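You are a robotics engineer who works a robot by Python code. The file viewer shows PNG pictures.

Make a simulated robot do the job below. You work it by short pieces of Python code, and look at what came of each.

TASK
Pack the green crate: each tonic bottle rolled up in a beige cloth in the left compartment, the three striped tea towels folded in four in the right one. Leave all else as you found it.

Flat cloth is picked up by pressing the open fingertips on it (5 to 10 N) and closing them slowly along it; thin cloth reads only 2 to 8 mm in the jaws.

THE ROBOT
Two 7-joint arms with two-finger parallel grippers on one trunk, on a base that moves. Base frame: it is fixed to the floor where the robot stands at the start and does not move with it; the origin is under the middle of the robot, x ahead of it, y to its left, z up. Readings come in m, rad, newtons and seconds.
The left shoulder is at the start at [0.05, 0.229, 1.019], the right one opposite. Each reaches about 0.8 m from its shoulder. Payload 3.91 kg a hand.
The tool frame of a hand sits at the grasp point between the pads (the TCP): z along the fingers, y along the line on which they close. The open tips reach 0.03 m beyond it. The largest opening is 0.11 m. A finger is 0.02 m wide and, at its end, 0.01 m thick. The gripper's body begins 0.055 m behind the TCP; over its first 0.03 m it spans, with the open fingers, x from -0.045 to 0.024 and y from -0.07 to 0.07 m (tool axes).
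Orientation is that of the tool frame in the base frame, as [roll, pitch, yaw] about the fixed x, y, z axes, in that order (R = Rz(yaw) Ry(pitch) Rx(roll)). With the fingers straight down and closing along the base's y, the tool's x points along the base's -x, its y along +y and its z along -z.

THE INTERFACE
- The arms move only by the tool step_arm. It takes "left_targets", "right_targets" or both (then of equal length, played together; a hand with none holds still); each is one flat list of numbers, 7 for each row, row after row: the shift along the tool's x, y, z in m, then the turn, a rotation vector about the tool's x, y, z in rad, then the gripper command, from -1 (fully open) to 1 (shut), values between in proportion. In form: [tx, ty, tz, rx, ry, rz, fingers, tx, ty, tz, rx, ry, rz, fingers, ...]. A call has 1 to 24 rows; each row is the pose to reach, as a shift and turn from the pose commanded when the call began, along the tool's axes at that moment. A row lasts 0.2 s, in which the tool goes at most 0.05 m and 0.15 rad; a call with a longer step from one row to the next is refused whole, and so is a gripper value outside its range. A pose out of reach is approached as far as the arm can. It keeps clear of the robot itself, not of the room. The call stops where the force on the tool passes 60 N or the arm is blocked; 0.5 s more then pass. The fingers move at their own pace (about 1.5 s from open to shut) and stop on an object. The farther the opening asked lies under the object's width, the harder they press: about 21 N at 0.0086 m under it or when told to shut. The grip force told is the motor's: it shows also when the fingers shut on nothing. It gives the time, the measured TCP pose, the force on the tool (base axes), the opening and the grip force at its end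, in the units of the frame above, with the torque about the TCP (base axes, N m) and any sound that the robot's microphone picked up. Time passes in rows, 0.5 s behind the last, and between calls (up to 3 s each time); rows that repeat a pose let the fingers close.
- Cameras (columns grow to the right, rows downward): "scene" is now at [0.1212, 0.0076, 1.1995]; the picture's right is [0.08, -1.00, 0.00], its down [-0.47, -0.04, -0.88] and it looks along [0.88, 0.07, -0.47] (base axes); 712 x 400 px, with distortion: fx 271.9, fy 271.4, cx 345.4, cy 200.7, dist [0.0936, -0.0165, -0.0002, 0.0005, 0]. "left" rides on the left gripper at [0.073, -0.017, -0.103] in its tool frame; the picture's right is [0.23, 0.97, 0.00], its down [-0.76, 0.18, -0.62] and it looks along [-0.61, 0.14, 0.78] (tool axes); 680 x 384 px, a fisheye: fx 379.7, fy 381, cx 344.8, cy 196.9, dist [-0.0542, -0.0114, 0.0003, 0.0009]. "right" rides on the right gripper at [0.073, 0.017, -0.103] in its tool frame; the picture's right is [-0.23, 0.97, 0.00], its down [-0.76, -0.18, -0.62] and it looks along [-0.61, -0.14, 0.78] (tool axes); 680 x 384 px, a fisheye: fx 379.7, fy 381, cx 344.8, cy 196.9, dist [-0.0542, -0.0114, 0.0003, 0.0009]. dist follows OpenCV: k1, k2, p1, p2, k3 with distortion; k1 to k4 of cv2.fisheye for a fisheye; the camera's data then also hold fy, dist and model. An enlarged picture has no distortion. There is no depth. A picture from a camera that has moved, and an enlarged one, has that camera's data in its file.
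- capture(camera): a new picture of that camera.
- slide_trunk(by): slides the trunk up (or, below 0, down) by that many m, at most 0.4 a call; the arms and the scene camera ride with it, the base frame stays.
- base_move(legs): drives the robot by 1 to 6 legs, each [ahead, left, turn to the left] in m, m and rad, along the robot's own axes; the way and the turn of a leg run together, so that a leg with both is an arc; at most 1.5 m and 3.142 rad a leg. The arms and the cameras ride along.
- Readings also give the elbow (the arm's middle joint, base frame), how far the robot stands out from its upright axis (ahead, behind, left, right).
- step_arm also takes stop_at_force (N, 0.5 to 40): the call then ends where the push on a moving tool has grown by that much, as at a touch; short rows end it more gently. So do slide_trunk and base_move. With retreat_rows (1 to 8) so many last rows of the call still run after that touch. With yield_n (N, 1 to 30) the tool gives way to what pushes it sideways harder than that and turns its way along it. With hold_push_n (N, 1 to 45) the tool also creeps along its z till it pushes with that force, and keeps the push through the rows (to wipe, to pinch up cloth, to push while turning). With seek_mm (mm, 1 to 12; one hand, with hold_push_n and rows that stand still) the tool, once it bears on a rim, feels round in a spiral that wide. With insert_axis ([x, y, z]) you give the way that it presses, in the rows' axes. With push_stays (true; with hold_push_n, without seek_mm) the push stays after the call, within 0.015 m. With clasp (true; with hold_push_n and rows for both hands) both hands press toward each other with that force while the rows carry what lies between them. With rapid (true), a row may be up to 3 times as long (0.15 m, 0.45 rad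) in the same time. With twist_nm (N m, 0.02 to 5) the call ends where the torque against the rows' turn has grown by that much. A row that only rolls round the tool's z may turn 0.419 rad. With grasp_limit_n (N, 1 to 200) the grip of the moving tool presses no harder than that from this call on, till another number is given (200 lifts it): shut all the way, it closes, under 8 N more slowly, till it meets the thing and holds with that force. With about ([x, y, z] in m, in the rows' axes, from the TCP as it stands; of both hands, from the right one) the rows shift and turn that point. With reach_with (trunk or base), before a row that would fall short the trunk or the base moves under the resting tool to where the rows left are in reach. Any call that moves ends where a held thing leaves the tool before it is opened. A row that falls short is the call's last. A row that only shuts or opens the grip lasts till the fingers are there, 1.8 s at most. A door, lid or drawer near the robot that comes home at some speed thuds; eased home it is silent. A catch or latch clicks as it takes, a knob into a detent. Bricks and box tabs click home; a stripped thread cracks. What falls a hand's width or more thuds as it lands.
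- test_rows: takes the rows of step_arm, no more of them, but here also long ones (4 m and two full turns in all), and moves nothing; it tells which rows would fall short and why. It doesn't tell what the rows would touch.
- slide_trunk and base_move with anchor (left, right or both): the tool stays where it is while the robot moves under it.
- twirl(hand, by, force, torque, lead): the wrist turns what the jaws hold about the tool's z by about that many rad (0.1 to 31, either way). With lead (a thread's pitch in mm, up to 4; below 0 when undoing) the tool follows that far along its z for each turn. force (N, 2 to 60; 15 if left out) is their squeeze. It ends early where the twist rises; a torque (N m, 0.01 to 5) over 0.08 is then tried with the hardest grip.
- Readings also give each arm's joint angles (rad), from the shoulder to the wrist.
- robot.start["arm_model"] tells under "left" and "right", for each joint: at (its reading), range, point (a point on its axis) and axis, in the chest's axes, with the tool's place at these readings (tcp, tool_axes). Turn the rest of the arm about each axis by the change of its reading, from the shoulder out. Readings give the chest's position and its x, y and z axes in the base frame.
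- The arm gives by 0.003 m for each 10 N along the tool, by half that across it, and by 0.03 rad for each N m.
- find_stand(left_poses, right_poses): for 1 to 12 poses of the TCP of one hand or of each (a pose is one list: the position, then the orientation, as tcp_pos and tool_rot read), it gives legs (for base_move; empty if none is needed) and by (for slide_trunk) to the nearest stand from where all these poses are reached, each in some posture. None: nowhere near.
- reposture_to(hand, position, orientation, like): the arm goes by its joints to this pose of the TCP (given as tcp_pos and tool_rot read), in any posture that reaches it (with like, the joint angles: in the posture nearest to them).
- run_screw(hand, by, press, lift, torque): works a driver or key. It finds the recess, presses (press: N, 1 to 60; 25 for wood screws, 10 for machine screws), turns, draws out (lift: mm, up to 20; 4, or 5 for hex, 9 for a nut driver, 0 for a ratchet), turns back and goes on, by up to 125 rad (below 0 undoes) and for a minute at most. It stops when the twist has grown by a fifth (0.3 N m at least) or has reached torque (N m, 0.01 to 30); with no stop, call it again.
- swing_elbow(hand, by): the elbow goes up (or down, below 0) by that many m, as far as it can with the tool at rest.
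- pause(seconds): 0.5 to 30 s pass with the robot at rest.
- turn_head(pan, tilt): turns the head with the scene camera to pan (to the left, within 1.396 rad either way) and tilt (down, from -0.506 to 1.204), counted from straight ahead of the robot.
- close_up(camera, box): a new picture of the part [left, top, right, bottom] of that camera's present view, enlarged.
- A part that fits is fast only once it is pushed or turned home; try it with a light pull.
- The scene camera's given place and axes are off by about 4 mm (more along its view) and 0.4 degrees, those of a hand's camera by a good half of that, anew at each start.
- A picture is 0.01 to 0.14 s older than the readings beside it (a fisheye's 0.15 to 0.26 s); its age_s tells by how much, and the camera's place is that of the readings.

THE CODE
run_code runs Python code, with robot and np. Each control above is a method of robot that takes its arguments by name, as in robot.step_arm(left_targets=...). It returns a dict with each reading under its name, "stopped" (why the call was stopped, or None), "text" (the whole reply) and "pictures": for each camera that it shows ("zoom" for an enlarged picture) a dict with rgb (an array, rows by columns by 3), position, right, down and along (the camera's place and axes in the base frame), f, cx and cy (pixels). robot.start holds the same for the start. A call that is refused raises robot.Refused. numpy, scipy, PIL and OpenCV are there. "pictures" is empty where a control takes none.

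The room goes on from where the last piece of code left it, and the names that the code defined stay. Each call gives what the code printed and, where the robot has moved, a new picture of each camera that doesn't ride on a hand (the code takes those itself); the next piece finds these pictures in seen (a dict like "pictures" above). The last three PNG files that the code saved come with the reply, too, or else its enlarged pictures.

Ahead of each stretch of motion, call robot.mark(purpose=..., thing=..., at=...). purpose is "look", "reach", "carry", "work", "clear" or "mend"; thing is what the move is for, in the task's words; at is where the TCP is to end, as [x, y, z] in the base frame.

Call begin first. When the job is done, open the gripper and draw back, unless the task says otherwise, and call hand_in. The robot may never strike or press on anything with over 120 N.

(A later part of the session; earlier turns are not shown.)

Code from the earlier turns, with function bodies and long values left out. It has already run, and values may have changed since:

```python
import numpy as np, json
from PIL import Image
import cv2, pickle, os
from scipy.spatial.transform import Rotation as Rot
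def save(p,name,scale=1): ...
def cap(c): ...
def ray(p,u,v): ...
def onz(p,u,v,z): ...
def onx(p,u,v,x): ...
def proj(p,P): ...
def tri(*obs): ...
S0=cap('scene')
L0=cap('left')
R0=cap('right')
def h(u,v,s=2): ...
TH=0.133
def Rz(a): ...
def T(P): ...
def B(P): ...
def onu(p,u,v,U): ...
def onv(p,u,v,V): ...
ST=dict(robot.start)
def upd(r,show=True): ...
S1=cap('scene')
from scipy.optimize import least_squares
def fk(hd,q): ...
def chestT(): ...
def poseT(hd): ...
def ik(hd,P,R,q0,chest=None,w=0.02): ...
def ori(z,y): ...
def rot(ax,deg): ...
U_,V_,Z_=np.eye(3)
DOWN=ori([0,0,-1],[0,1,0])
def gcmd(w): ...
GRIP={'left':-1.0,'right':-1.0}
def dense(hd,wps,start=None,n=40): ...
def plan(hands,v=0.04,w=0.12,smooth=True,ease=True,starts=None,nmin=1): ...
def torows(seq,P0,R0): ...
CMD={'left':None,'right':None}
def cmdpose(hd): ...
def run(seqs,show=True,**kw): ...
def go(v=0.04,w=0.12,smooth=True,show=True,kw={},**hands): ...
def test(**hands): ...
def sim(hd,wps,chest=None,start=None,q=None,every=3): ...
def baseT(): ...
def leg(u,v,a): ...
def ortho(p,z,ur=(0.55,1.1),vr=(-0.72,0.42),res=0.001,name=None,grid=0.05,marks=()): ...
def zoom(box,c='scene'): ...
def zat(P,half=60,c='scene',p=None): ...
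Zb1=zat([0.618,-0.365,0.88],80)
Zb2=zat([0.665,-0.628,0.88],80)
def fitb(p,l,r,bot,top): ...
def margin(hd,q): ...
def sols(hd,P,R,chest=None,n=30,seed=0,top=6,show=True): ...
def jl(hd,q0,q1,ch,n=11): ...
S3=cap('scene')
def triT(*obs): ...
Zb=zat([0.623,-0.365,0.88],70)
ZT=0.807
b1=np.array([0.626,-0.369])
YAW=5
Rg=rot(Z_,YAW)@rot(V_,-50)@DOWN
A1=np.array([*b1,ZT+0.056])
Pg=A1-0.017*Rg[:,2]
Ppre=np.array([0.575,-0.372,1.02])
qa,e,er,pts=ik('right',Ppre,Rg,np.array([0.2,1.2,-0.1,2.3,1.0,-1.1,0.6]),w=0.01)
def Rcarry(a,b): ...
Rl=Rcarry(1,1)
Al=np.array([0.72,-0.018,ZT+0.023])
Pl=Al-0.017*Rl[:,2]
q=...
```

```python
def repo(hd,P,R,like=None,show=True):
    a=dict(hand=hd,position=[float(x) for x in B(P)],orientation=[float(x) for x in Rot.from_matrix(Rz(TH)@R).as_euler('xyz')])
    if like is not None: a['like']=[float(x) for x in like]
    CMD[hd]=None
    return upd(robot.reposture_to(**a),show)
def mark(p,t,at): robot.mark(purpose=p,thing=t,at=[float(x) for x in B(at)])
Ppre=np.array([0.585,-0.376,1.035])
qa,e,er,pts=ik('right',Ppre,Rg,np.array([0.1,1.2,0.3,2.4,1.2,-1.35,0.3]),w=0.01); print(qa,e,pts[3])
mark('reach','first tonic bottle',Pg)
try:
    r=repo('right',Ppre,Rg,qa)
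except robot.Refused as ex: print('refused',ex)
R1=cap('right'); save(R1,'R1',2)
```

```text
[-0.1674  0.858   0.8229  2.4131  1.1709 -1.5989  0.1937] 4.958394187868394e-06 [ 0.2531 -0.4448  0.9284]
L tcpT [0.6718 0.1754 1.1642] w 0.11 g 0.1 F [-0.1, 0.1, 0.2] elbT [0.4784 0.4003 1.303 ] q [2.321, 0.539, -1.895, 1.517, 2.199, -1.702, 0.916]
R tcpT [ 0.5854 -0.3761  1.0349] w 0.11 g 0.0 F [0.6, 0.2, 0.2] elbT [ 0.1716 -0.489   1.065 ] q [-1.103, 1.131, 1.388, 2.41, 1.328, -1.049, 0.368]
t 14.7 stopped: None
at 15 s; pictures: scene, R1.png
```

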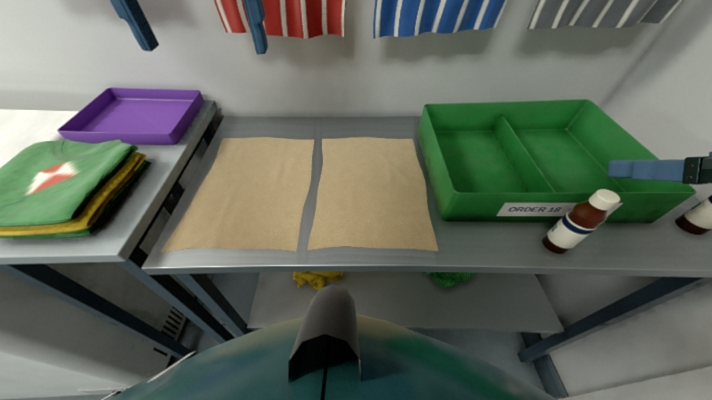

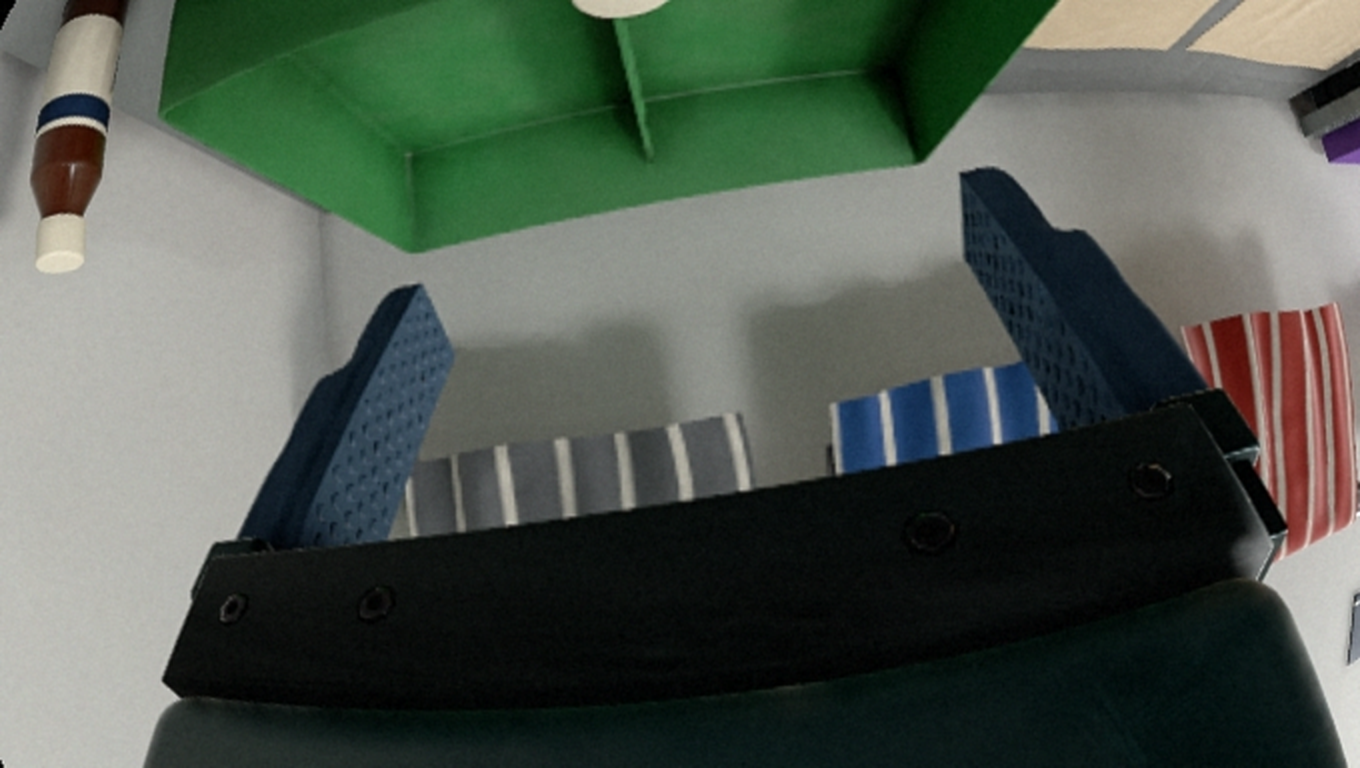

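```python
print(triT((S3,*h(1216,391)),(S0,*h(1014,381))))
print('cap2',triT((S0,*h(1240,356)),(R1,*h(59,262))))
print('crTBR',triT((S3,*h(1178,198)),(R1,*h(412,252))), 'crTFR',triT((S3,*h(1392,382)),(R1,*h(160,114))),'crTBL',triT((S3,*h(849,208)),(R1,*h(924,162))))
print('BBL',triT((S3,*h(644,277)),(R1,*h(1188,50))))
print(proj(R1,B([0.626+0.013,-0.369,0.944]))*2)
b1=np.array([0.626,-0.369]); A1=np.array([*b1,ZT+0.056]); Pg=A1-0.017*Rg[:,2]
wp=[(Pg-0.045*Rg[:,2]+[0,0,0.03],Rg,gcmd(0.075)),(Pg,Rg,gcmd(0.07))]
wc=[(Pg+[-0.003,0.01,0.06],Rcarry(0.03,0.05)),([0.635,-0.22,0.97],Rcarry(0.5,0.5)),(Pl+[0,-0.02,0.07],Rcarry(0.97,0.97)),(Pl,Rl)]
_=test(right=wp+wc)
```

```text
(array([ 0.6268, -0.3699,  0.9444]), [0.0, 0.0])
cap2 (array([ 0.5488, -0.4919,  0.9984]), [0.004, 0.004])
crTBR (array([ 1.0368, -0.6123,  0.8692]), [0.0041, 0.0041]) crTFR (array([ 0.6995, -0.6052,  0.8695]), [0.0055, 0.0055]) crTBL (array([ 1.0212, -0.1852,  0.8788]), [0.0021, 0.0021])
BBL (array([0.9682, 0.0942, 0.8065]), [0.0031, 0.0031])
[[669.0325  37.9085]]
TEST: every row is in reach
at 15 s; pictures: scene
```

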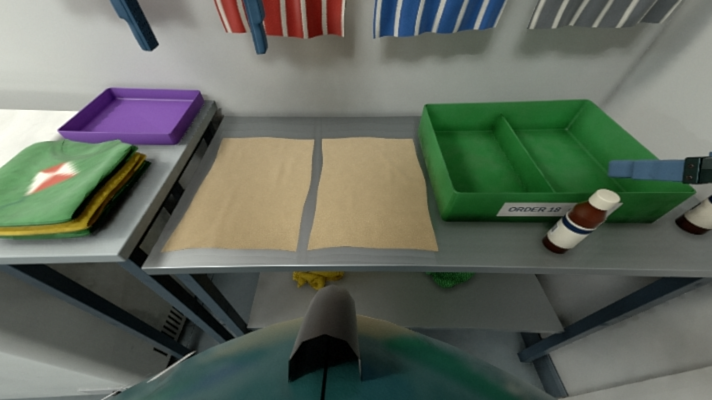

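```python
print(T(onz(R1,*h(620,18),0.944)))
b1=np.array([0.625,-0.374]); A1=np.array([*b1,ZT+0.056]); Pg=A1-0.017*Rg[:,2]
mark('reach','first tonic bottle',Pg)
r=go(right=[(Pg-0.055*Rg[:,2]+[0,0,0.01],Rg,gcmd(0.075))])
R2=cap('right'); save(R2,'R2',2)
```

```text
[ 0.6228 -0.3802  0.944 ]
L tcpT [0.6717 0.1753 1.1644] w 0.11 g 0.0 F [-0.1, 0.0, 0.3] elbT [0.4784 0.4003 1.303 ] q [2.323, 0.539, -1.895, 1.515, 2.201, -1.703, 0.916]
R tcpT [ 0.5694 -0.3783  0.9194] w 0.0755 g 0.0 F [0.6, 0.1, 0.0] elbT [ 0.1354 -0.444   0.983 ] q [-0.859, 0.853, 0.833, 2.41, 1.007, -0.941, 0.188]
t 15.9 stopped: None
  | right joints allow a turn about the tool's z of: [3.665, -3.316]
at 16 s; pictures: scene, R2.png
```

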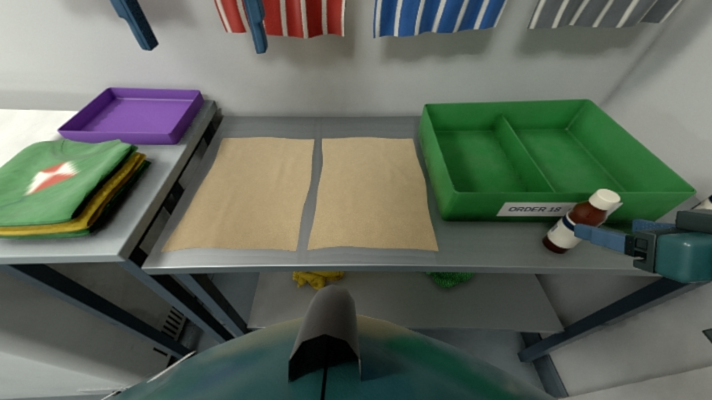

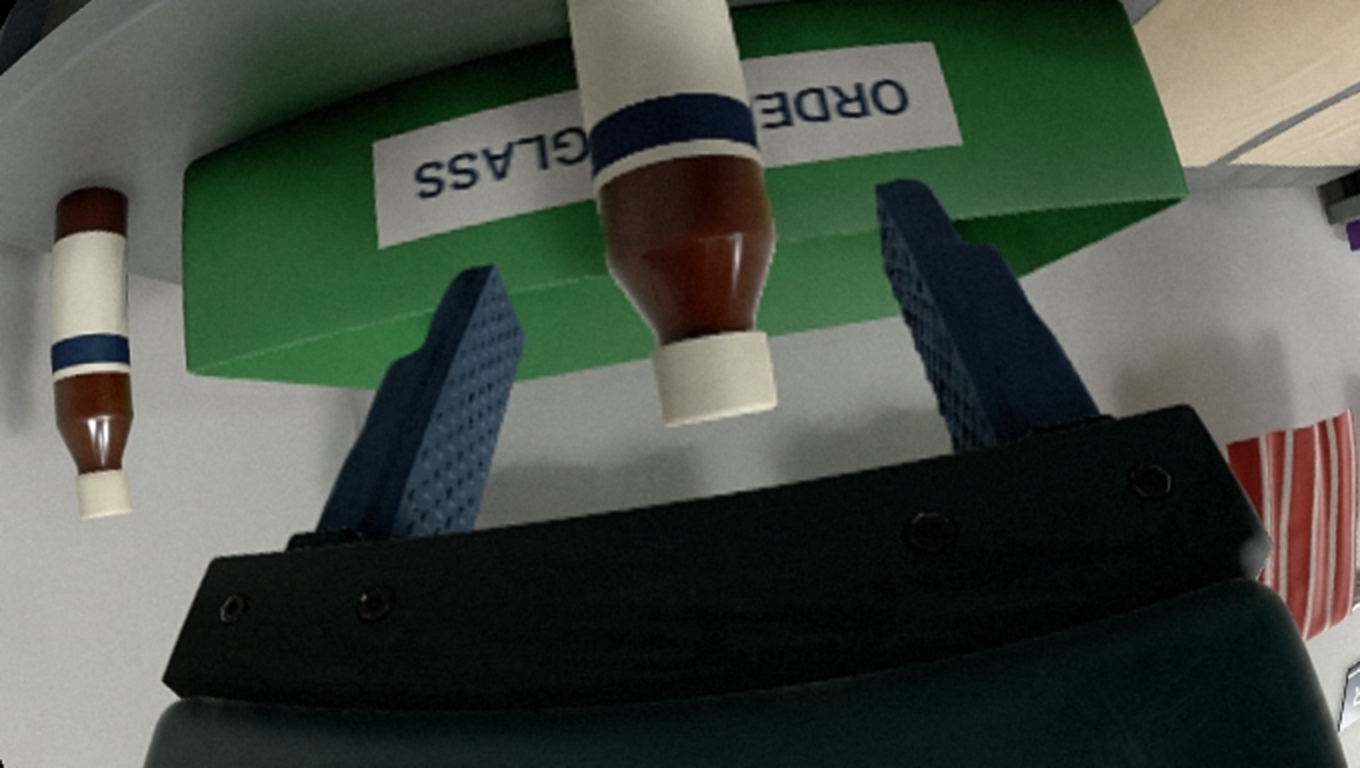

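```python
P,R=poseT('right')
for s in(1,-1):
    for x in (0.01,-0.01): print(s,x,proj(R2,B(P+R@[x,s*0.0377,0.03]))*2+.5)
def cyl(p,l,r,Rb=0.0207):
    o,dl=ray(p,*h(*l)); o,dr=ray(p,*h(*r)); o=T(o);dl=T(dl);dr=T(dr)
    al=np.arctan2(dl[1],dl[0]); ar=np.arctan2(dr[1],dr[0]); am=(al+ar)/2; ha=abs(al-ar)/2
    return o[:2]+Rb/np.sin(ha)*np.array([np.cos(am),np.sin(am)]),o,am
print(cyl(R2,(579,85),(741,60)),cyl(R2,(596,190),(764,165)))
print(cyl(R2,(52,300),(128,300)))
c,o,am=cyl(R2,(596,190),(764,165))
print('top front',onu(R2,*h(722,419),c[0]-0.0135))
print(triT((R2,*h(720,415)),(S3,*h(1216,391))))
```

```text
1 0.01 [[869.8328 198.0911]]
1 -0.01 [[880.2026 284.2195]]
-1 0.01 [[503.5996 274.3341]]
-1 -0.01 [[535.4505 351.0825]]
(array([ 0.6161, -0.3758]), array([ 0.4412, -0.3724,  0.9297]), np.float64(-0.019189929907357343)) (array([ 0.6185, -0.3757]), array([ 0.4412, -0.3724,  0.9297]), np.float64(-0.01880466677650302))
(array([ 0.6629, -0.6373]), array([ 0.4412, -0.3724,  0.9297]), np.float64(-0.8739678362212002))
top front [ 0.605  -0.3758  0.9292]
(array([ 0.6359, -0.3795,  0.9312]), [0.0042, 0.0042])
at 16 s; pictures: none, as the robot has not moved
```

```python
def atd(p,uv,D):
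    o,d=ray(p,*h(*uv)); o=T(o); d=T(d); return o+d*D/np.linalg.norm(d[:2])
D=np.linalg.norm(np.array([0.668,-0.636])-[0.4412,-0.3724])
print('b2 foot',atd(R2,(92,187),D-0.02),'top',atd(R2,(106,516),D-0.013))
print('crate front: ',[onu(R2,*h(*uv),0.68) for uv in [(188,373),(1188,195),(186,168),(560,37),(400,83)]])
print('label',[onu(R2,*h(*uv),0.68) for uv in [(373,143),(379,249),(934,41),(962,144)]])
print('label scene',[onu(S3,*h(*uv),0.68) for uv in [(1232,432),(1246,405),(993,432),(1009,404)]])
print('crate scene',[onu(S3,*h(*uv),0.68) for uv in [(1392,382),(911,385),(1305,444),(890,441)]])
Zc=zoom([280,140,440,230],'right'); save(Zc,'Zc',1)
```

```text
b2 foot [ 0.6505 -0.6246  0.7869] top [ 0.6556 -0.6295  0.9275]
crate front:  [array([ 0.68  , -0.586 ,  0.8751]), array([ 0.68  , -0.1847,  0.8782]), array([ 0.68  , -0.5853,  0.7843]), array([ 0.68  , -0.4099,  0.7847]), array([ 0.68  , -0.4736,  0.785 ])]
label [array([ 0.68  , -0.486 ,  0.8071]), array([ 0.68  , -0.4862,  0.8494]), array([ 0.68  , -0.2773,  0.8101]), array([ 0.68  , -0.2789,  0.8515])]
label scene [array([ 0.68  , -0.4955,  0.8271]), array([ 0.68  , -0.4793,  0.867 ]), array([ 0.68  , -0.277 ,  0.8257]), array([ 0.68  , -0.2741,  0.8687])]
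crate scene [array([ 0.68  , -0.571 ,  0.8968]), array([ 0.68  , -0.1759,  0.8956]), array([ 0.68  , -0.5731,  0.8086]), array([ 0.68, -0.18,  0.81])]
at 16 s; pictures: Zc.png
```

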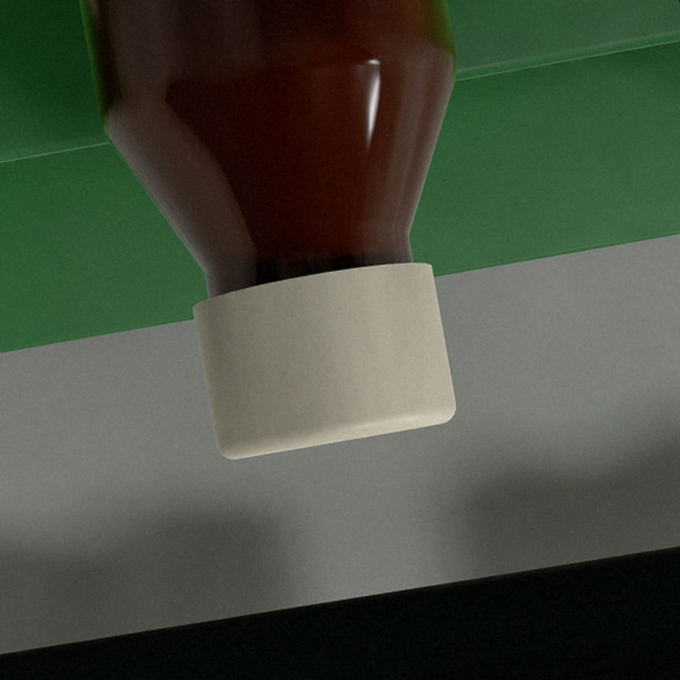

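```python
def fingerpts(hd):
    P,R=poseT(hd); w=ST[hd+'_width']/2
    return np.array([P+R@[x,s*(w+y),z] for s in(1,-1) for z in (0.03,) for x,y in((0.01,0),(-0.01,0),(-0.01,0.01),(0.01,0.01))])
def overlay(p,pts,name,s=2,col=(255,0,0),loops=4):
    im=cv2.resize(np.asarray(p['rgb']).astype(np.uint8),None,fx=s,fy=s,interpolation=cv2.INTER_CUBIC)
    uv=(proj(p,np.array([B(x) for x in pts]))+.5)*s-.5
    for i,(u,v) in enumerate(uv):
        cv2.circle(im,(int(u),int(v)),3,col,1)
        if loops: 
            j=i//loops*loops+(i+1)%loops; cv2.line(im,(int(u),int(v)),(int(uv[j][0]),int(uv[j][1])),col,1)
    Image.fromarray(im).save(name+'.png'); return uv
S4=cap('scene')
P,R=poseT('right'); ZR=zat(P+R@[0,0,0.0],70); print(overlay(ZR,fingerpts('right'),'ZR').round(0))
ZL=zoom([100,0,290,107]); print(overlay(ZL,fingerpts('left'),'ZL').round(0))
FR4=fingerpts('right');FL4=fingerpts('left')
```

```text
[[304. 427.]
 [312. 300.]
 [250. 305.]
 [242. 431.]
 [763. 390.]
 [774. 265.]
 [834. 260.]
 [823. 386.]]
[[ 477.  436.]
 [ 529.  384.]
 [ 466.  384.]
 [ 412.  436.]
 [1193.  433.]
 [1216.  381.]
 [1279.  381.]
 [1258.  433.]]
at 16 s; pictures: ZR.png, ZL.png
```

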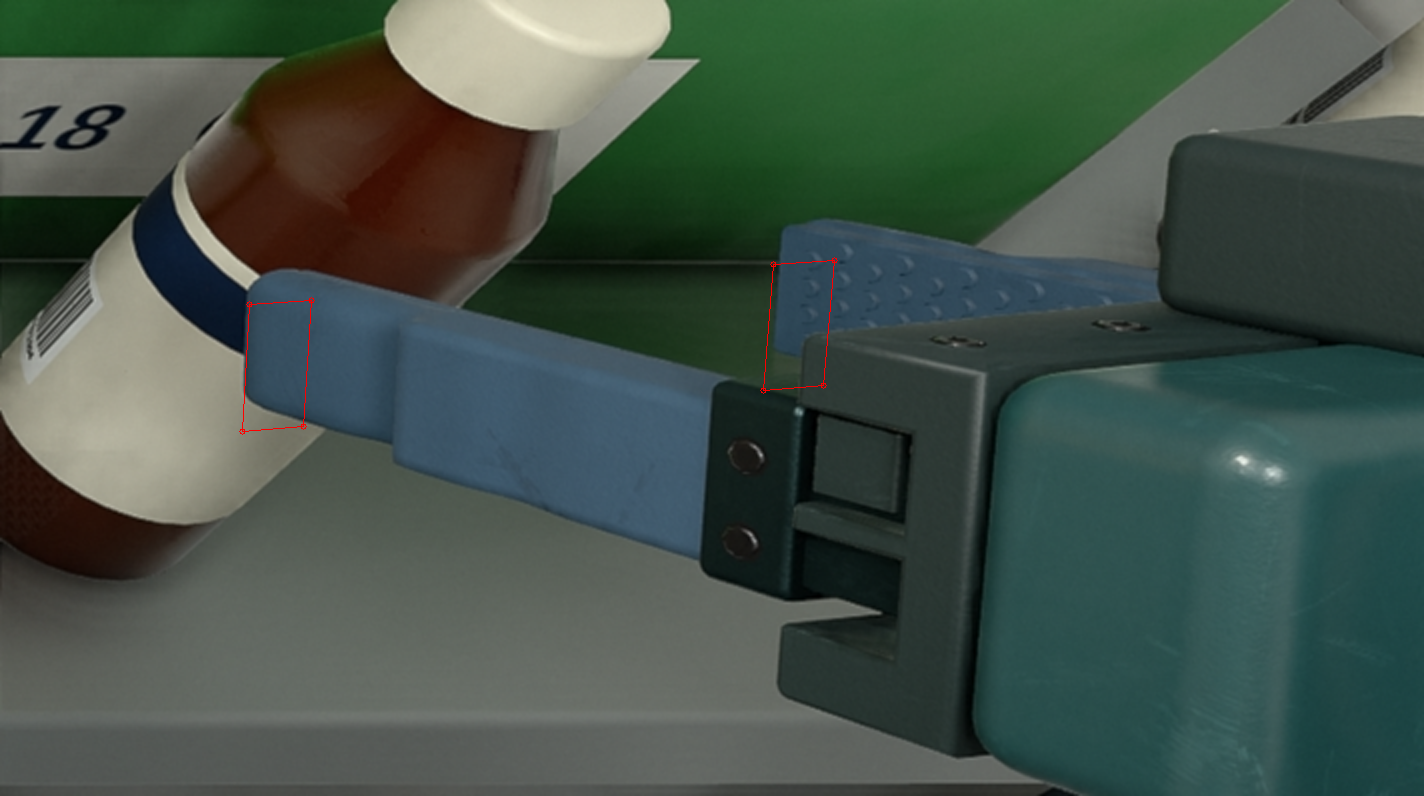

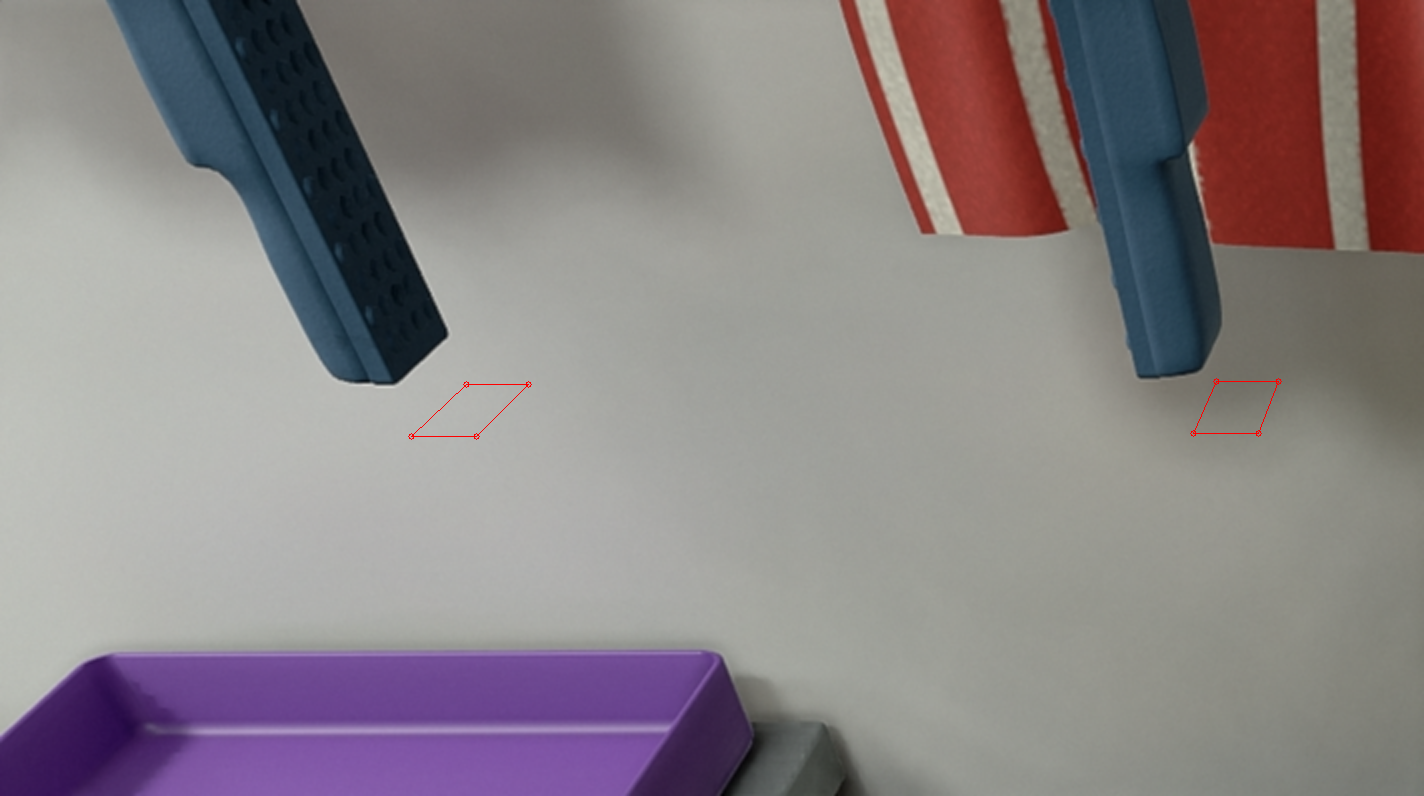

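```python
def corr(p,x):
    q=dict(p); M=np.stack([p['right'],p['down'],p['along']],1)
    q['position']=np.array(p['position'])+M@x[:3]; M2=M@Rot.from_rotvec(x[3:6]).as_matrix()
    q['right'],q['down'],q['along']=M2.T; return q
RAW=dict(S0=(S0,0),S1=(S1,0),S3=(S3,0),Zb1=(Zb1,0),Zb=(Zb,0),ZL=(ZL,0),ZR=(ZR,0),L0=(L0,1),R1=(R1,2),R2=(R2,2),R0=(R0,2))
FE=dict(AFL=dict(S0=(307,522),S3=(325,502)),AFR=dict(S0=(551,513),S3=(593,502),L0=(722,291),S1=(501,291)),
BFL=dict(S0=(570,510),S3=(616,499),L0=(683,290),S1=(520,287)),BFR=dict(S0=(794,503),S3=(877,502),S1=(752,271)),BBR=dict(S0=(755,369),S3=(826,277)),
BBL=dict(S3=(644,277),R1=(1188,50)),
lTL=dict(Zb=(57,198),Zb1=(266,348),R2=(962,144),L0=(126,396),S0=(886,421)),lBL=dict(S3=(993,432),Zb1=(234,493),R2=(934,41),L0=(151,361),S0=(886,449)),
lTR=dict(Zb=(1149,200),Zb1=(1010,298),R2=(379,249)),lBR=dict(Zb1=(946,442),R2=(373,143)),
redBR=dict(S0=(637,219),S3=(690,73),R1=(1182,327),R2=(1227,444)),blueBR=dict(S0=(843,208),S3=(992,54),R1=(831,404)),greyBL=dict(S0=(886,211),S3=(1057,57),R1=(741,411)),
flBR=dict(S0=(990,355),S3=(1135,259),R1=(410,155)),div=dict(S0=(886,333),S3=(1006,230),R1=(651,160)))
def toolB(st,hd): return np.array(st[hd+'_tcp_pos']),Rot.from_euler('xyz',st[hd+'_tool_rot']).as_matrix()
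PL0=toolB(robot.start,'left');PR0=toolB(robot.start,'right');PL4=toolB(ST,'left');PR4=toolB(ST,'right')
KN=[('ZL',1,PL4,(0.01,1,0.055),(397,384)),('ZL',1,PL4,(-0.01,1,0.055),(448,335)),('ZL',1,PL4,(0.01,-1,0.055),(1139,378)),
('ZR',2,PR4,(-0.01,-1,0.0377),(783,228)),('ZR',2,PR4,(0.01,-1,0.0377),(776,350)),('ZR',2,PR4,(-0.01,1,0.0477),(250,275)),
('R2',2,PR4,(0.01,1,0.0377),(877,186)),('R2',2,PR4,(0.01,-1,0.0377),(494,265)),('R2',2,PR4,(-0.01,-1,0.0377),(524,337)),
('R0',2,PR0,(0.01,1,0.055),(961,174)),('R0',2,PR0,(0.01,-1,0.055),(421,284)),('R0',2,PR0,(-0.01,-1,0.055),(455,352)),('R0',2,PR0,(-0.01,1,0.055),(964,258)),
('L0',1,PL0,(0.01,1,0.055),(961,292)),('L0',1,PL0,(-0.01,1,0.055),(927,362)),('L0',1,PL0,(0.01,-1,0.055),(420,178)),('L0',1,PL0,(-0.01,-1,0.055),(415,262))]
names=list(FE)
X0=np.array([tri(*[(RAW[k][0],*h(*uv)) for k,uv in FE[n].items()])[0] for n in names])
def res(x):
    C=x[:18].reshape(3,6); Ao=np.r_[np.zeros(3),x[18:24]].reshape(3,3); dz,dw=x[24:26]; X=x[26:].reshape(-1,3)
    pc={}
    for k,(p,c) in RAW.items():
        pc[k]=corr(p,C[c]); pc[k]['position']=pc[k]['position']+Ao[c]
    r=[]
    for n,P in zip(names,X):
        for k,uv in FE[n].items(): r+=list((proj(pc[k],P)[0]-h(*uv))/pc[k]['f']/0.003)
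    for k,a,(P,R),(xx,s,w),uv in KN:
        r+=list((proj(pc[k],P+Ao[a]+R@[xx,s*(w+dw),0.03+dz])[0]-h(*uv))/pc[k]['f']/0.003)
    r+=list(C[0]/[.004,.004,.008,.007,.007,.007])+list(C[1]/[.0025,.0025,.004,.004,.004,.004])+list(C[2]/[.0025,.0025,.004,.004,.004,.004])+list(x[18:24]/0.003)+[dz/0.001,dw/0.001]
    return np.array(r)
s=least_squares(res,np.r_[np.zeros(26),X0.ravel()],loss='soft_l1',f_scale=2)
print(s.cost,np.abs(s.fun).max()); print(s.x[:18].reshape(3,6)); print('arm offs',s.x[18:24],s.x[24:26])
for n,P in zip(names,s.x[26:].reshape(-1,3)): print(n,T(P))
```

```text
74.28767882175237 11.169888713605017
[[ 0.0038  0.0012  0.0053 -0.0068  0.0043  0.0041]
 [ 0.0003 -0.0004  0.0017 -0.0021 -0.0033 -0.0012]
 [ 0.0004  0.0038  0.002   0.0063  0.0023 -0.0029]]
arm offs [ 0.0013  0.001   0.0008 -0.0006 -0.0007  0.0035] [-0.0003  0.0011]
AFL [0.6155 0.3695 0.7967]
AFR [0.6111 0.1178 0.7953]
BFL [0.611  0.096  0.7988]
BFR [ 0.6081 -0.157   0.7983]
BBR [ 0.9704 -0.1699  0.7971]
BBL [0.9522 0.0838 0.8129]
lTL [ 0.6782 -0.2805  0.8588]
lBL [ 0.6754 -0.2807  0.82  ]
lTR [ 0.6768 -0.4847  0.858 ]
lBR [ 0.6775 -0.4848  0.8157]
redBR [0.9972 0.0214 1.041 ]
blueBR [ 1.004  -0.2975  1.0509]
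greyBL [ 0.9996 -0.3632  1.046 ]
flBR [ 0.9892 -0.5846  0.8027]
div [ 0.9896 -0.3955  0.8531]
at 16 s; pictures: none, as the robot has not moved
```

```python
i=0
for n in names:
    for k in FE[n]:
        if np.abs(s.fun[i:i+2]).max()>1.2: print(n,k,s.fun[i:i+2].round(1))
        i+=2
for k in KN:
    print(k[0],k[3],s.fun[i:i+2].round(1)); i+=2
```

```text
lTL Zb [-1.6  0.5]
lTL S0 [1.8 1.1]
lBL R2 [-0.4  1.9]
lBL S0 [-0.9  1.3]
lTR Zb [-1.9  0.6]
lTR Zb1 [0.5 1.3]
lTR R2 [-0.3  1.3]
lBR Zb1 [-0.3  1.8]
redBR R1 [ 1.8 -3.3]
redBR R2 [-11.2   6.6]
blueBR S3 [ 0.5 -1.2]
blueBR R1 [ 0.6 -2.3]
greyBL R1 [ 0.4 -1.3]
div S0 [ 0.6 -1.4]
div R1 [ 0.1 -1.4]
ZL (0.01, 1, 0.055) [-0.4 -0. ]
ZL (-0.01, 1, 0.055) [ 0.4 -0.5]
ZL (0.01, -1, 0.055) [0.7 0.2]
ZR (-0.01, -1, 0.0377) [ 0.9 -1.3]
ZR (0.01, -1, 0.0377) [ 0.3 -0.7]
ZR (-0.01, 1, 0.0477) [-0.3 -1.7]
R2 (0.01, 1, 0.0377) [-1.4 -1.9]
R2 (0.01, -1, 0.0377) [-0.3 -1.8]
R2 (-0.01, -1, 0.0377) [0.6 1. ]
R0 (0.01, 1, 0.055) [ 0.1 -0.9]
R0 (0.01, -1, 0.055) [ 0.  -0.4]
R0 (-0.01, -1, 0.055) [0.4 2.7]
R0 (-0.01, 1, 0.055) [0.9 0.8]
L0 (0.01, 1, 0.055) [ 0.2 -1.3]
L0 (-0.01, 1, 0.055) [-0.3  0.7]
L0 (0.01, -1, 0.055) [ 0.2 -0.6]
L0 (-0.01, -1, 0.055) [0.3 0.9]
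at 16 s; pictures: none, as the robot has not moved
```

```python
del FE['redBR']['R2']
s=least_squares(res,s.x,loss='soft_l1',f_scale=2)
print(s.cost,np.abs(s.fun).max()); print(s.x[:18].reshape(3,6)); print('arm offs',s.x[18:24],s.x[24:26])
for n,P in zip(names,s.x[26:].reshape(-1,3)): print(n,T(P))
CAL=dict(zip(('scene','left','right'),s.x[:18].reshape(3,6))); AOFF=dict(left=T(s.x[18:21]),right=T(s.x[21:24]))
def cap(c): return corr(robot.capture(camera=c)['pictures'][c],CAL[c])
def zoom(box,c='scene'): return corr(robot.close_up(camera=c,box=[int(b) for b in box])['pictures']['zoom'],CAL[c])
cR2=corr(R2,CAL['right']); cS3=corr(S3,CAL['scene']); cS0=corr(S0,CAL['scene']); cZb=corr(Zb,CAL['scene'])
ZT=0.797
print(cyl(cR2,(596,190),(764,165)),cyl(cR2,(52,300),(128,300)))
fitb(cZb,(462,497),(680,655),(545,712),(1012,133)); fitb(corr(Zb2,CAL['scene']),(521,563),(683,609),(590,684),(892,115))
print('top front',onu(cR2,*h(722,419),0.606),'crate foot',onu(cR2,*h(560,37),0.677))
_=ortho(cS3,ZT,name='O3')
```

```text
42.59310455201059 2.4017808206948357
[[ 0.0042  0.0015  0.0055 -0.006   0.0037  0.0051]
 [ 0.0002 -0.0004  0.0018 -0.0019 -0.003  -0.0007]
 [ 0.0003  0.0039  0.0022  0.0072  0.0038 -0.0059]]
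arm offs [ 0.0014  0.0006  0.0009 -0.001  -0.0002  0.0035] [-0.0003  0.0011]
AFL [0.6158 0.3694 0.7972]
AFR [0.6109 0.1176 0.7959]
BFL [0.6108 0.0959 0.7994]
BFR [ 0.6081 -0.157   0.7984]
BBR [ 0.9693 -0.1696  0.7979]
BBL [0.952  0.084  0.8121]
lTL [ 0.6776 -0.2802  0.8588]
lBL [ 0.675  -0.2804  0.82  ]
lTR [ 0.6757 -0.4837  0.8586]
lBR [ 0.6757 -0.4835  0.8169]
redBR [0.9985 0.0199 1.0422]
blueBR [ 1.0014 -0.2967  1.0513]
greyBL [ 0.9971 -0.3622  1.0463]
flBR [ 0.9878 -0.5834  0.8034]
div [ 0.9881 -0.3948  0.8536]
(array([ 0.6204, -0.3756]), array([ 0.4435, -0.3729,  0.9335]), np.float64(-0.015443497238301247)) (array([ 0.6658, -0.637 ]), array([ 0.4435, -0.3729,  0.9335]), np.float64(-0.8711484745773935))
centre [ 0.6269 -0.3811] R 0.02115417900561652 top [ 0.6276 -0.3806  0.933 ]
centre [ 0.6716 -0.6421] R 0.020388159504740974 top [ 0.6724 -0.6414  0.9353]
top front [ 0.606  -0.3755  0.9319] crate foot [ 0.677  -0.4093  0.7899]
at 16 s; pictures: O3.png
```

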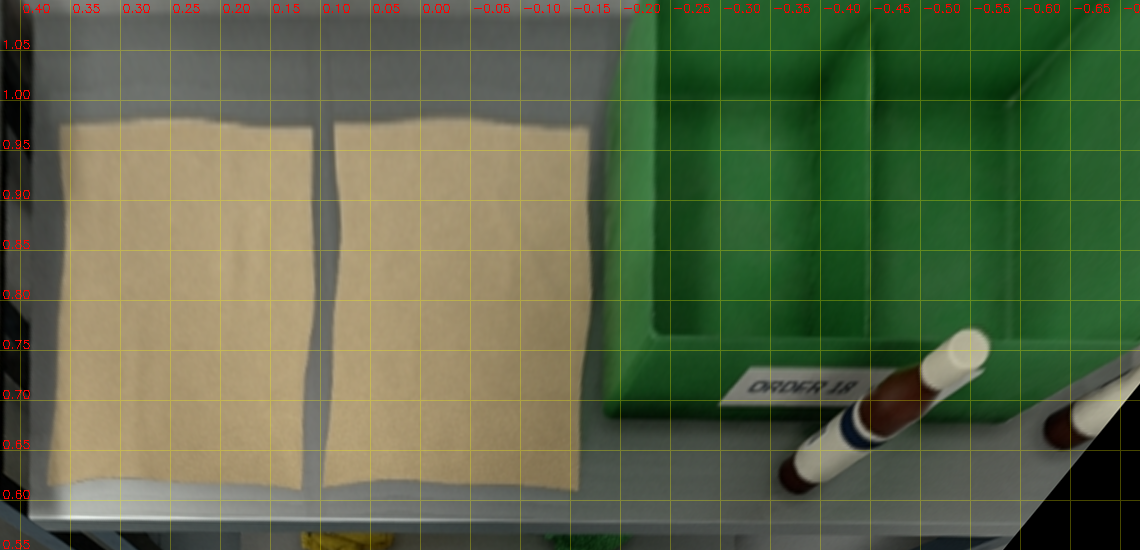

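```python
ZT=0.796
A1=np.array([0.622,-0.376,0.853]); Pg=A1-0.017*Rg[:,2]
mark('reach','first tonic bottle',Pg)
sq=plan({'right':[(Pg,Rg,gcmd(0.062))]},v=0.025)['right']
sq+=[(Pg,Rg,gcmd(0.028))]
r=run({'right':sq})
R3=cap('right'); save(R3,'R3',1)
```

```text
L tcpT [0.6718 0.1754 1.1642] w 0.11 g 0.2 F [-0.1, 0.0, 0.3] elbT [0.4784 0.4003 1.303 ] q [2.323, 0.539, -1.895, 1.517, 2.201, -1.703, 0.916]
R tcpT [ 0.6099 -0.3775  0.8638] w 0.0425 g 21.4 F [0.7, 0.5, 0.0] elbT [ 0.1711 -0.4547  0.971 ] q [-0.695, 0.927, 0.506, 2.244, 0.808, -0.799, 0.272]
t 17.6 stopped: None
  | right joints allow a turn about the tool's z of: [3.665, -3.665]
at 18 s; pictures: scene, R3.png
```

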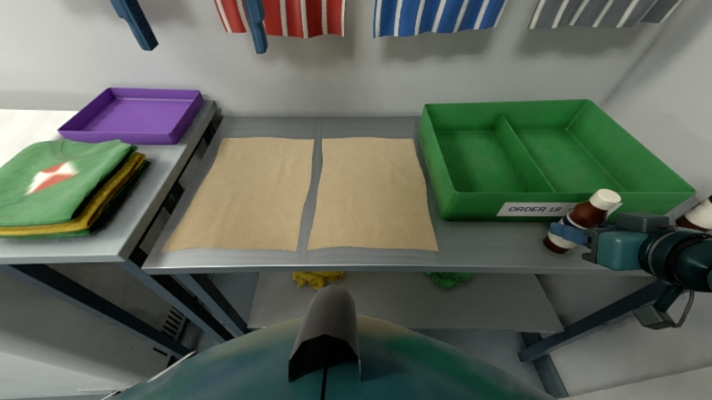

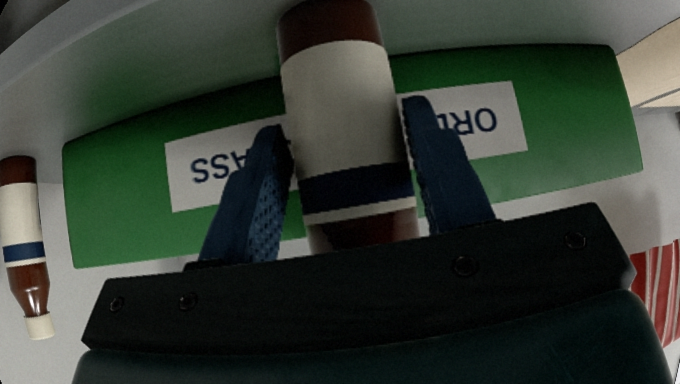

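```python
Rl=Rcarry(1,1); Al=np.array([0.752,-0.028,ZT+0.0235]); Pl=Al-0.017*Rl[:,2]
mark('carry','first tonic bottle',Pl)
wc=[(Pg+[-0.003,0.008,0.06],Rcarry(0.03,0.05)),([0.64,-0.23,0.975],Rcarry(0.5,0.5)),(Pl+[-0.005,-0.015,0.075],Rcarry(0.97,0.97)),(Pl+[0,0,0.014],Rl)]
r=go(right=wc)
if not r['stopped']:
    r=go(v=0.004,right=[(Pl-[0,0,0.008],Rl)],kw=dict(stop_at_force=2.5))
Z=zat(Al,70); save(Z,'Z',1.5)
```

```text
L tcpT [0.672  0.1752 1.1642] w 0.11 g 0.0 F [-0.2, 0.2, 0.0] elbT [0.4784 0.4003 1.303 ] q [2.323, 0.539, -1.895, 1.513, 2.201, -1.705, 0.916]
R tcpT [ 0.751  -0.0389  0.8466] w 0.0425 g 21.2 F [0.2, -0.2, -2.3] elbT [ 0.5053 -0.333   0.9622] q [0.939, 0.492, -0.951, 1.381, 1.525, -1.274, 2.194]
t 23.0 stopped: None
  | right joints allow a turn about the tool's z of: [0.873, -5.061]
L tcpT [0.6719 0.1754 1.1642] w 0.11 g 0.3 F [-0.1, 0.1, 0.1] elbT [0.4783 0.4001 1.3022] q [2.323, 0.539, -1.895, 1.513, 2.201, -1.705, 0.916]
R tcpT [ 0.7516 -0.0391  0.8342] w 0.0425 g 20.5 F [0.1, -0.1, -2.3] elbT [ 0.5048 -0.33    0.9579] q [0.923, 0.482, -0.955, 1.353, 1.522, -1.265, 2.169]
t 24.7 stopped: stopped in row 6 (right hand): the force on the tool changed by as much as was asked; the commanded pose now lies on the row's line, as far along as the tool got
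  | right joints allow a turn about the tool's z of: [0.873, -5.061] / stopped in row 6 (right hand): the force on the tool changed by as much as was asked; the commanded pose now lies on the row's line, as far along as the tool got
at 25 s; pictures: scene, Z.png
```

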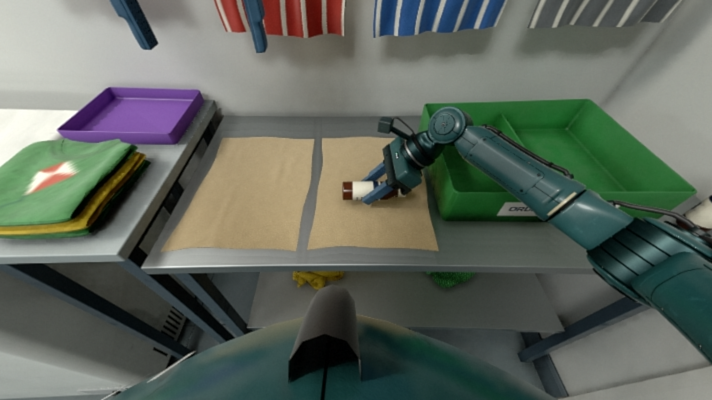

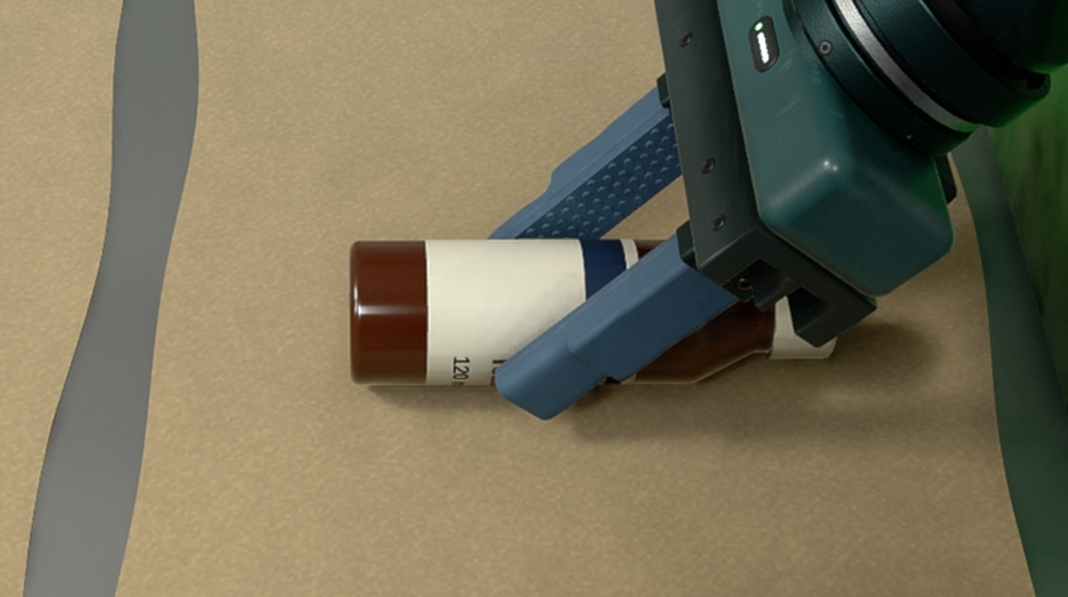

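```python
P,R=poseT('right')
mark('clear','first tonic bottle',P+[0,-0.03,0.06])
r=run({'right':[(P-[0,0,0.0012],Rl,GRIP['right']),(P-[0,0,0.0012],Rl,gcmd(0.048)),(P-[0,0,0.0012],Rl,gcmd(0.056)),(P-[0,0,0.0012],Rl,gcmd(0.064))]})
RP=rot(Z_,-90)@DOWN   # closing along the table's depth, camera to the left
PR=np.array([0.613+0.006+0.02,-0.130,ZT+0.03]); PLf=np.array([0.618+0.006+0.02,0.068,ZT+0.03])
hands=dict(right=[(P+[0,-0.025,0.055],Rl,gcmd(0.064)),([0.68,-0.11,0.90],rot(U_,12)@RP,gcmd(0.045)),(PR+[0,0,0.018],RP,gcmd(0.04))],
           left=[([0.665,0.15,1.08],rot(Z_,-25)@DOWN,gcmd(0.09)),([0.65,0.085,0.93],rot(Z_,-75)@DOWN,gcmd(0.05)),(PLf+[0,0,0.018],RP,gcmd(0.04))])
print(Rl, rot(U_,12)@RP)
t=test(**hands)
```

```text
L tcpT [0.6718 0.1754 1.1642] w 0.11 g 0.2 F [0.0, 0.0, -0.1] elbT [0.4783 0.4001 1.3022] q [2.323, 0.539, -1.895, 1.513, 2.201, -1.705, 0.916]
R tcpT [ 0.751  -0.039   0.8326] w 0.0645 g 0.1 F [-0.1, -0.2, -0.3] elbT [ 0.5035 -0.3306  0.956 ] q [0.916, 0.483, -0.951, 1.353, 1.525, -1.26, 2.161]
t 26.1 stopped: None
  | right joints allow a turn about the tool's z of: [0.873, -5.061]
[[ 0.      1.      0.    ]
 [ 0.766  -0.      0.6428]
 [ 0.6428 -0.     -0.766 ]] [[-0.      1.      0.    ]
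 [ 0.9781  0.      0.2079]
 [ 0.2079  0.     -0.9781]]
TEST: every row is in reach
at 26 s; pictures: scene
```

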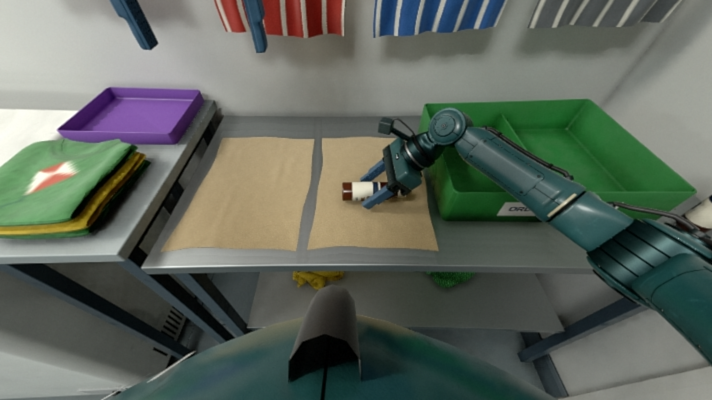

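```python
PR=np.array([0.613+0.006+0.02,-0.125,ZT+0.03])
hands['right'][2]=(PR+[0,0,0.016],RP,gcmd(0.04)); hands['right'][1]=([0.68,-0.105,0.90],rot(U_,10)@RP,gcmd(0.045))
hands['left'][2]=(PLf+[0,0,0.016],RP,gcmd(0.04))
mark('reach','near corners of the first beige cloth',PR)
r=go(**hands)
Z=zat([0.66,-0.03,0.81],110); save(Z,'Z',2)
Lc=cap('left');Rc=cap('right'); Image.fromarray(np.hstack([Lc['rgb'],Rc['rgb']]).astype(np.uint8)).save('LR.png')
```

```text
L tcpT [0.6442 0.0674 0.8418] w 0.0416 g 0.2 F [0.1, 0.0, 0.1] elbT [0.5724 0.3342 1.148 ] q [1.695, 0.311, -2.0, 1.728, 1.635, -1.169, -0.194]
R tcpT [ 0.6388 -0.1251  0.842 ] w 0.0396 g 0.1 F [0.1, 0.1, 0.2] elbT [ 0.4912 -0.3856  0.9988] q [1.04, 0.696, -1.208, 1.915, 1.194, -1.703, 2.688]
t 29.8 stopped: None
  | left joints allow a turn about the tool's z of: [2.793, -3.142] / right joints allow a turn about the tool's z of: [0.349, -5.76]
at 30 s; pictures: scene, Z.png, LR.png
```

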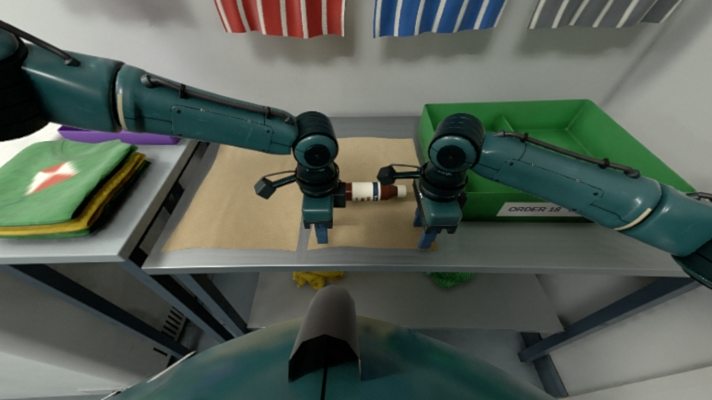

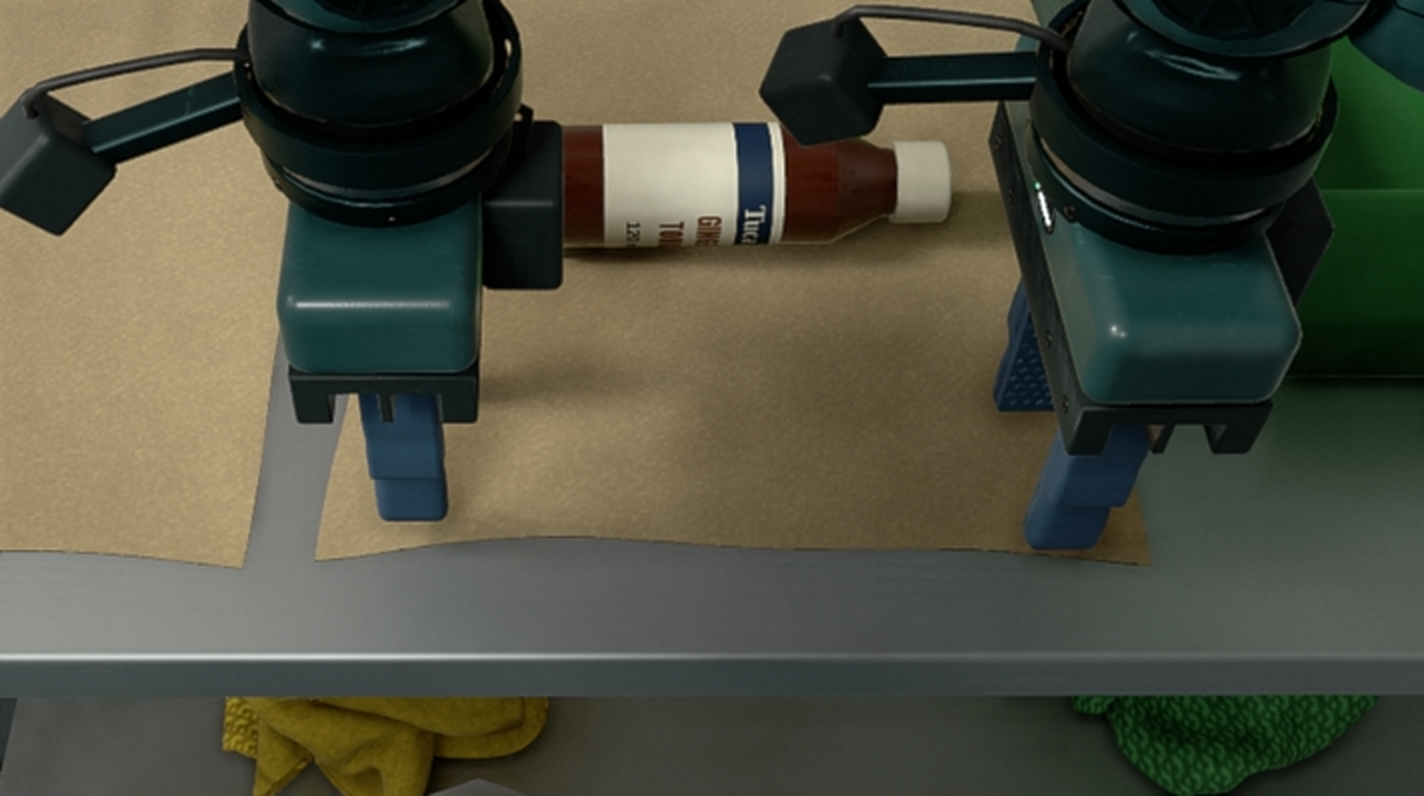

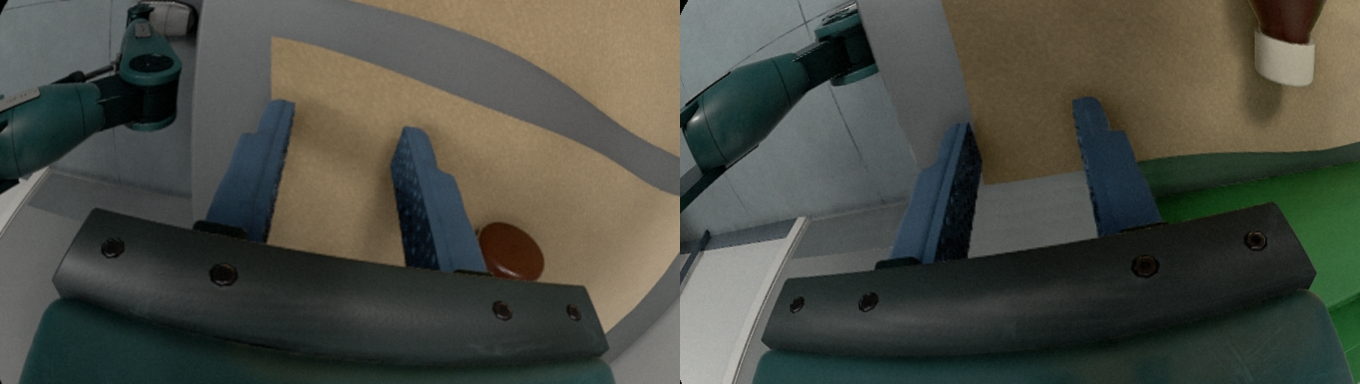

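```python
print([T(onz(Lc,*uv,ZT+0.001)) for uv in [(271,37),(272,95),(400,88)]])
print([T(onz(Rc,*uv,ZT-0.002)) for uv in [(263,0),(288,110),(304,184),(400,171)]])
print(triT((Lc,271,37),(Z,*h(316,561))),triT((Rc,304,184),(Z,*h(1152,566))))
```

```text
[array([0.6076, 0.0977, 0.797 ]), array([0.6118, 0.0723, 0.797 ]), array([0.6634, 0.0872, 0.797 ])]
[array([ 0.6179, -0.0685,  0.794 ]), array([ 0.6141, -0.1192,  0.794 ]), array([ 0.6099, -0.1595,  0.794 ]), array([ 0.6573, -0.1623,  0.794 ])]
(array([0.6089, 0.0973, 0.8007]), [0.0017, 0.0017]) (array([ 0.61  , -0.159 ,  0.7944]), [0.0002, 0.0002])
at 30 s; pictures: none, as the robot has not moved
```

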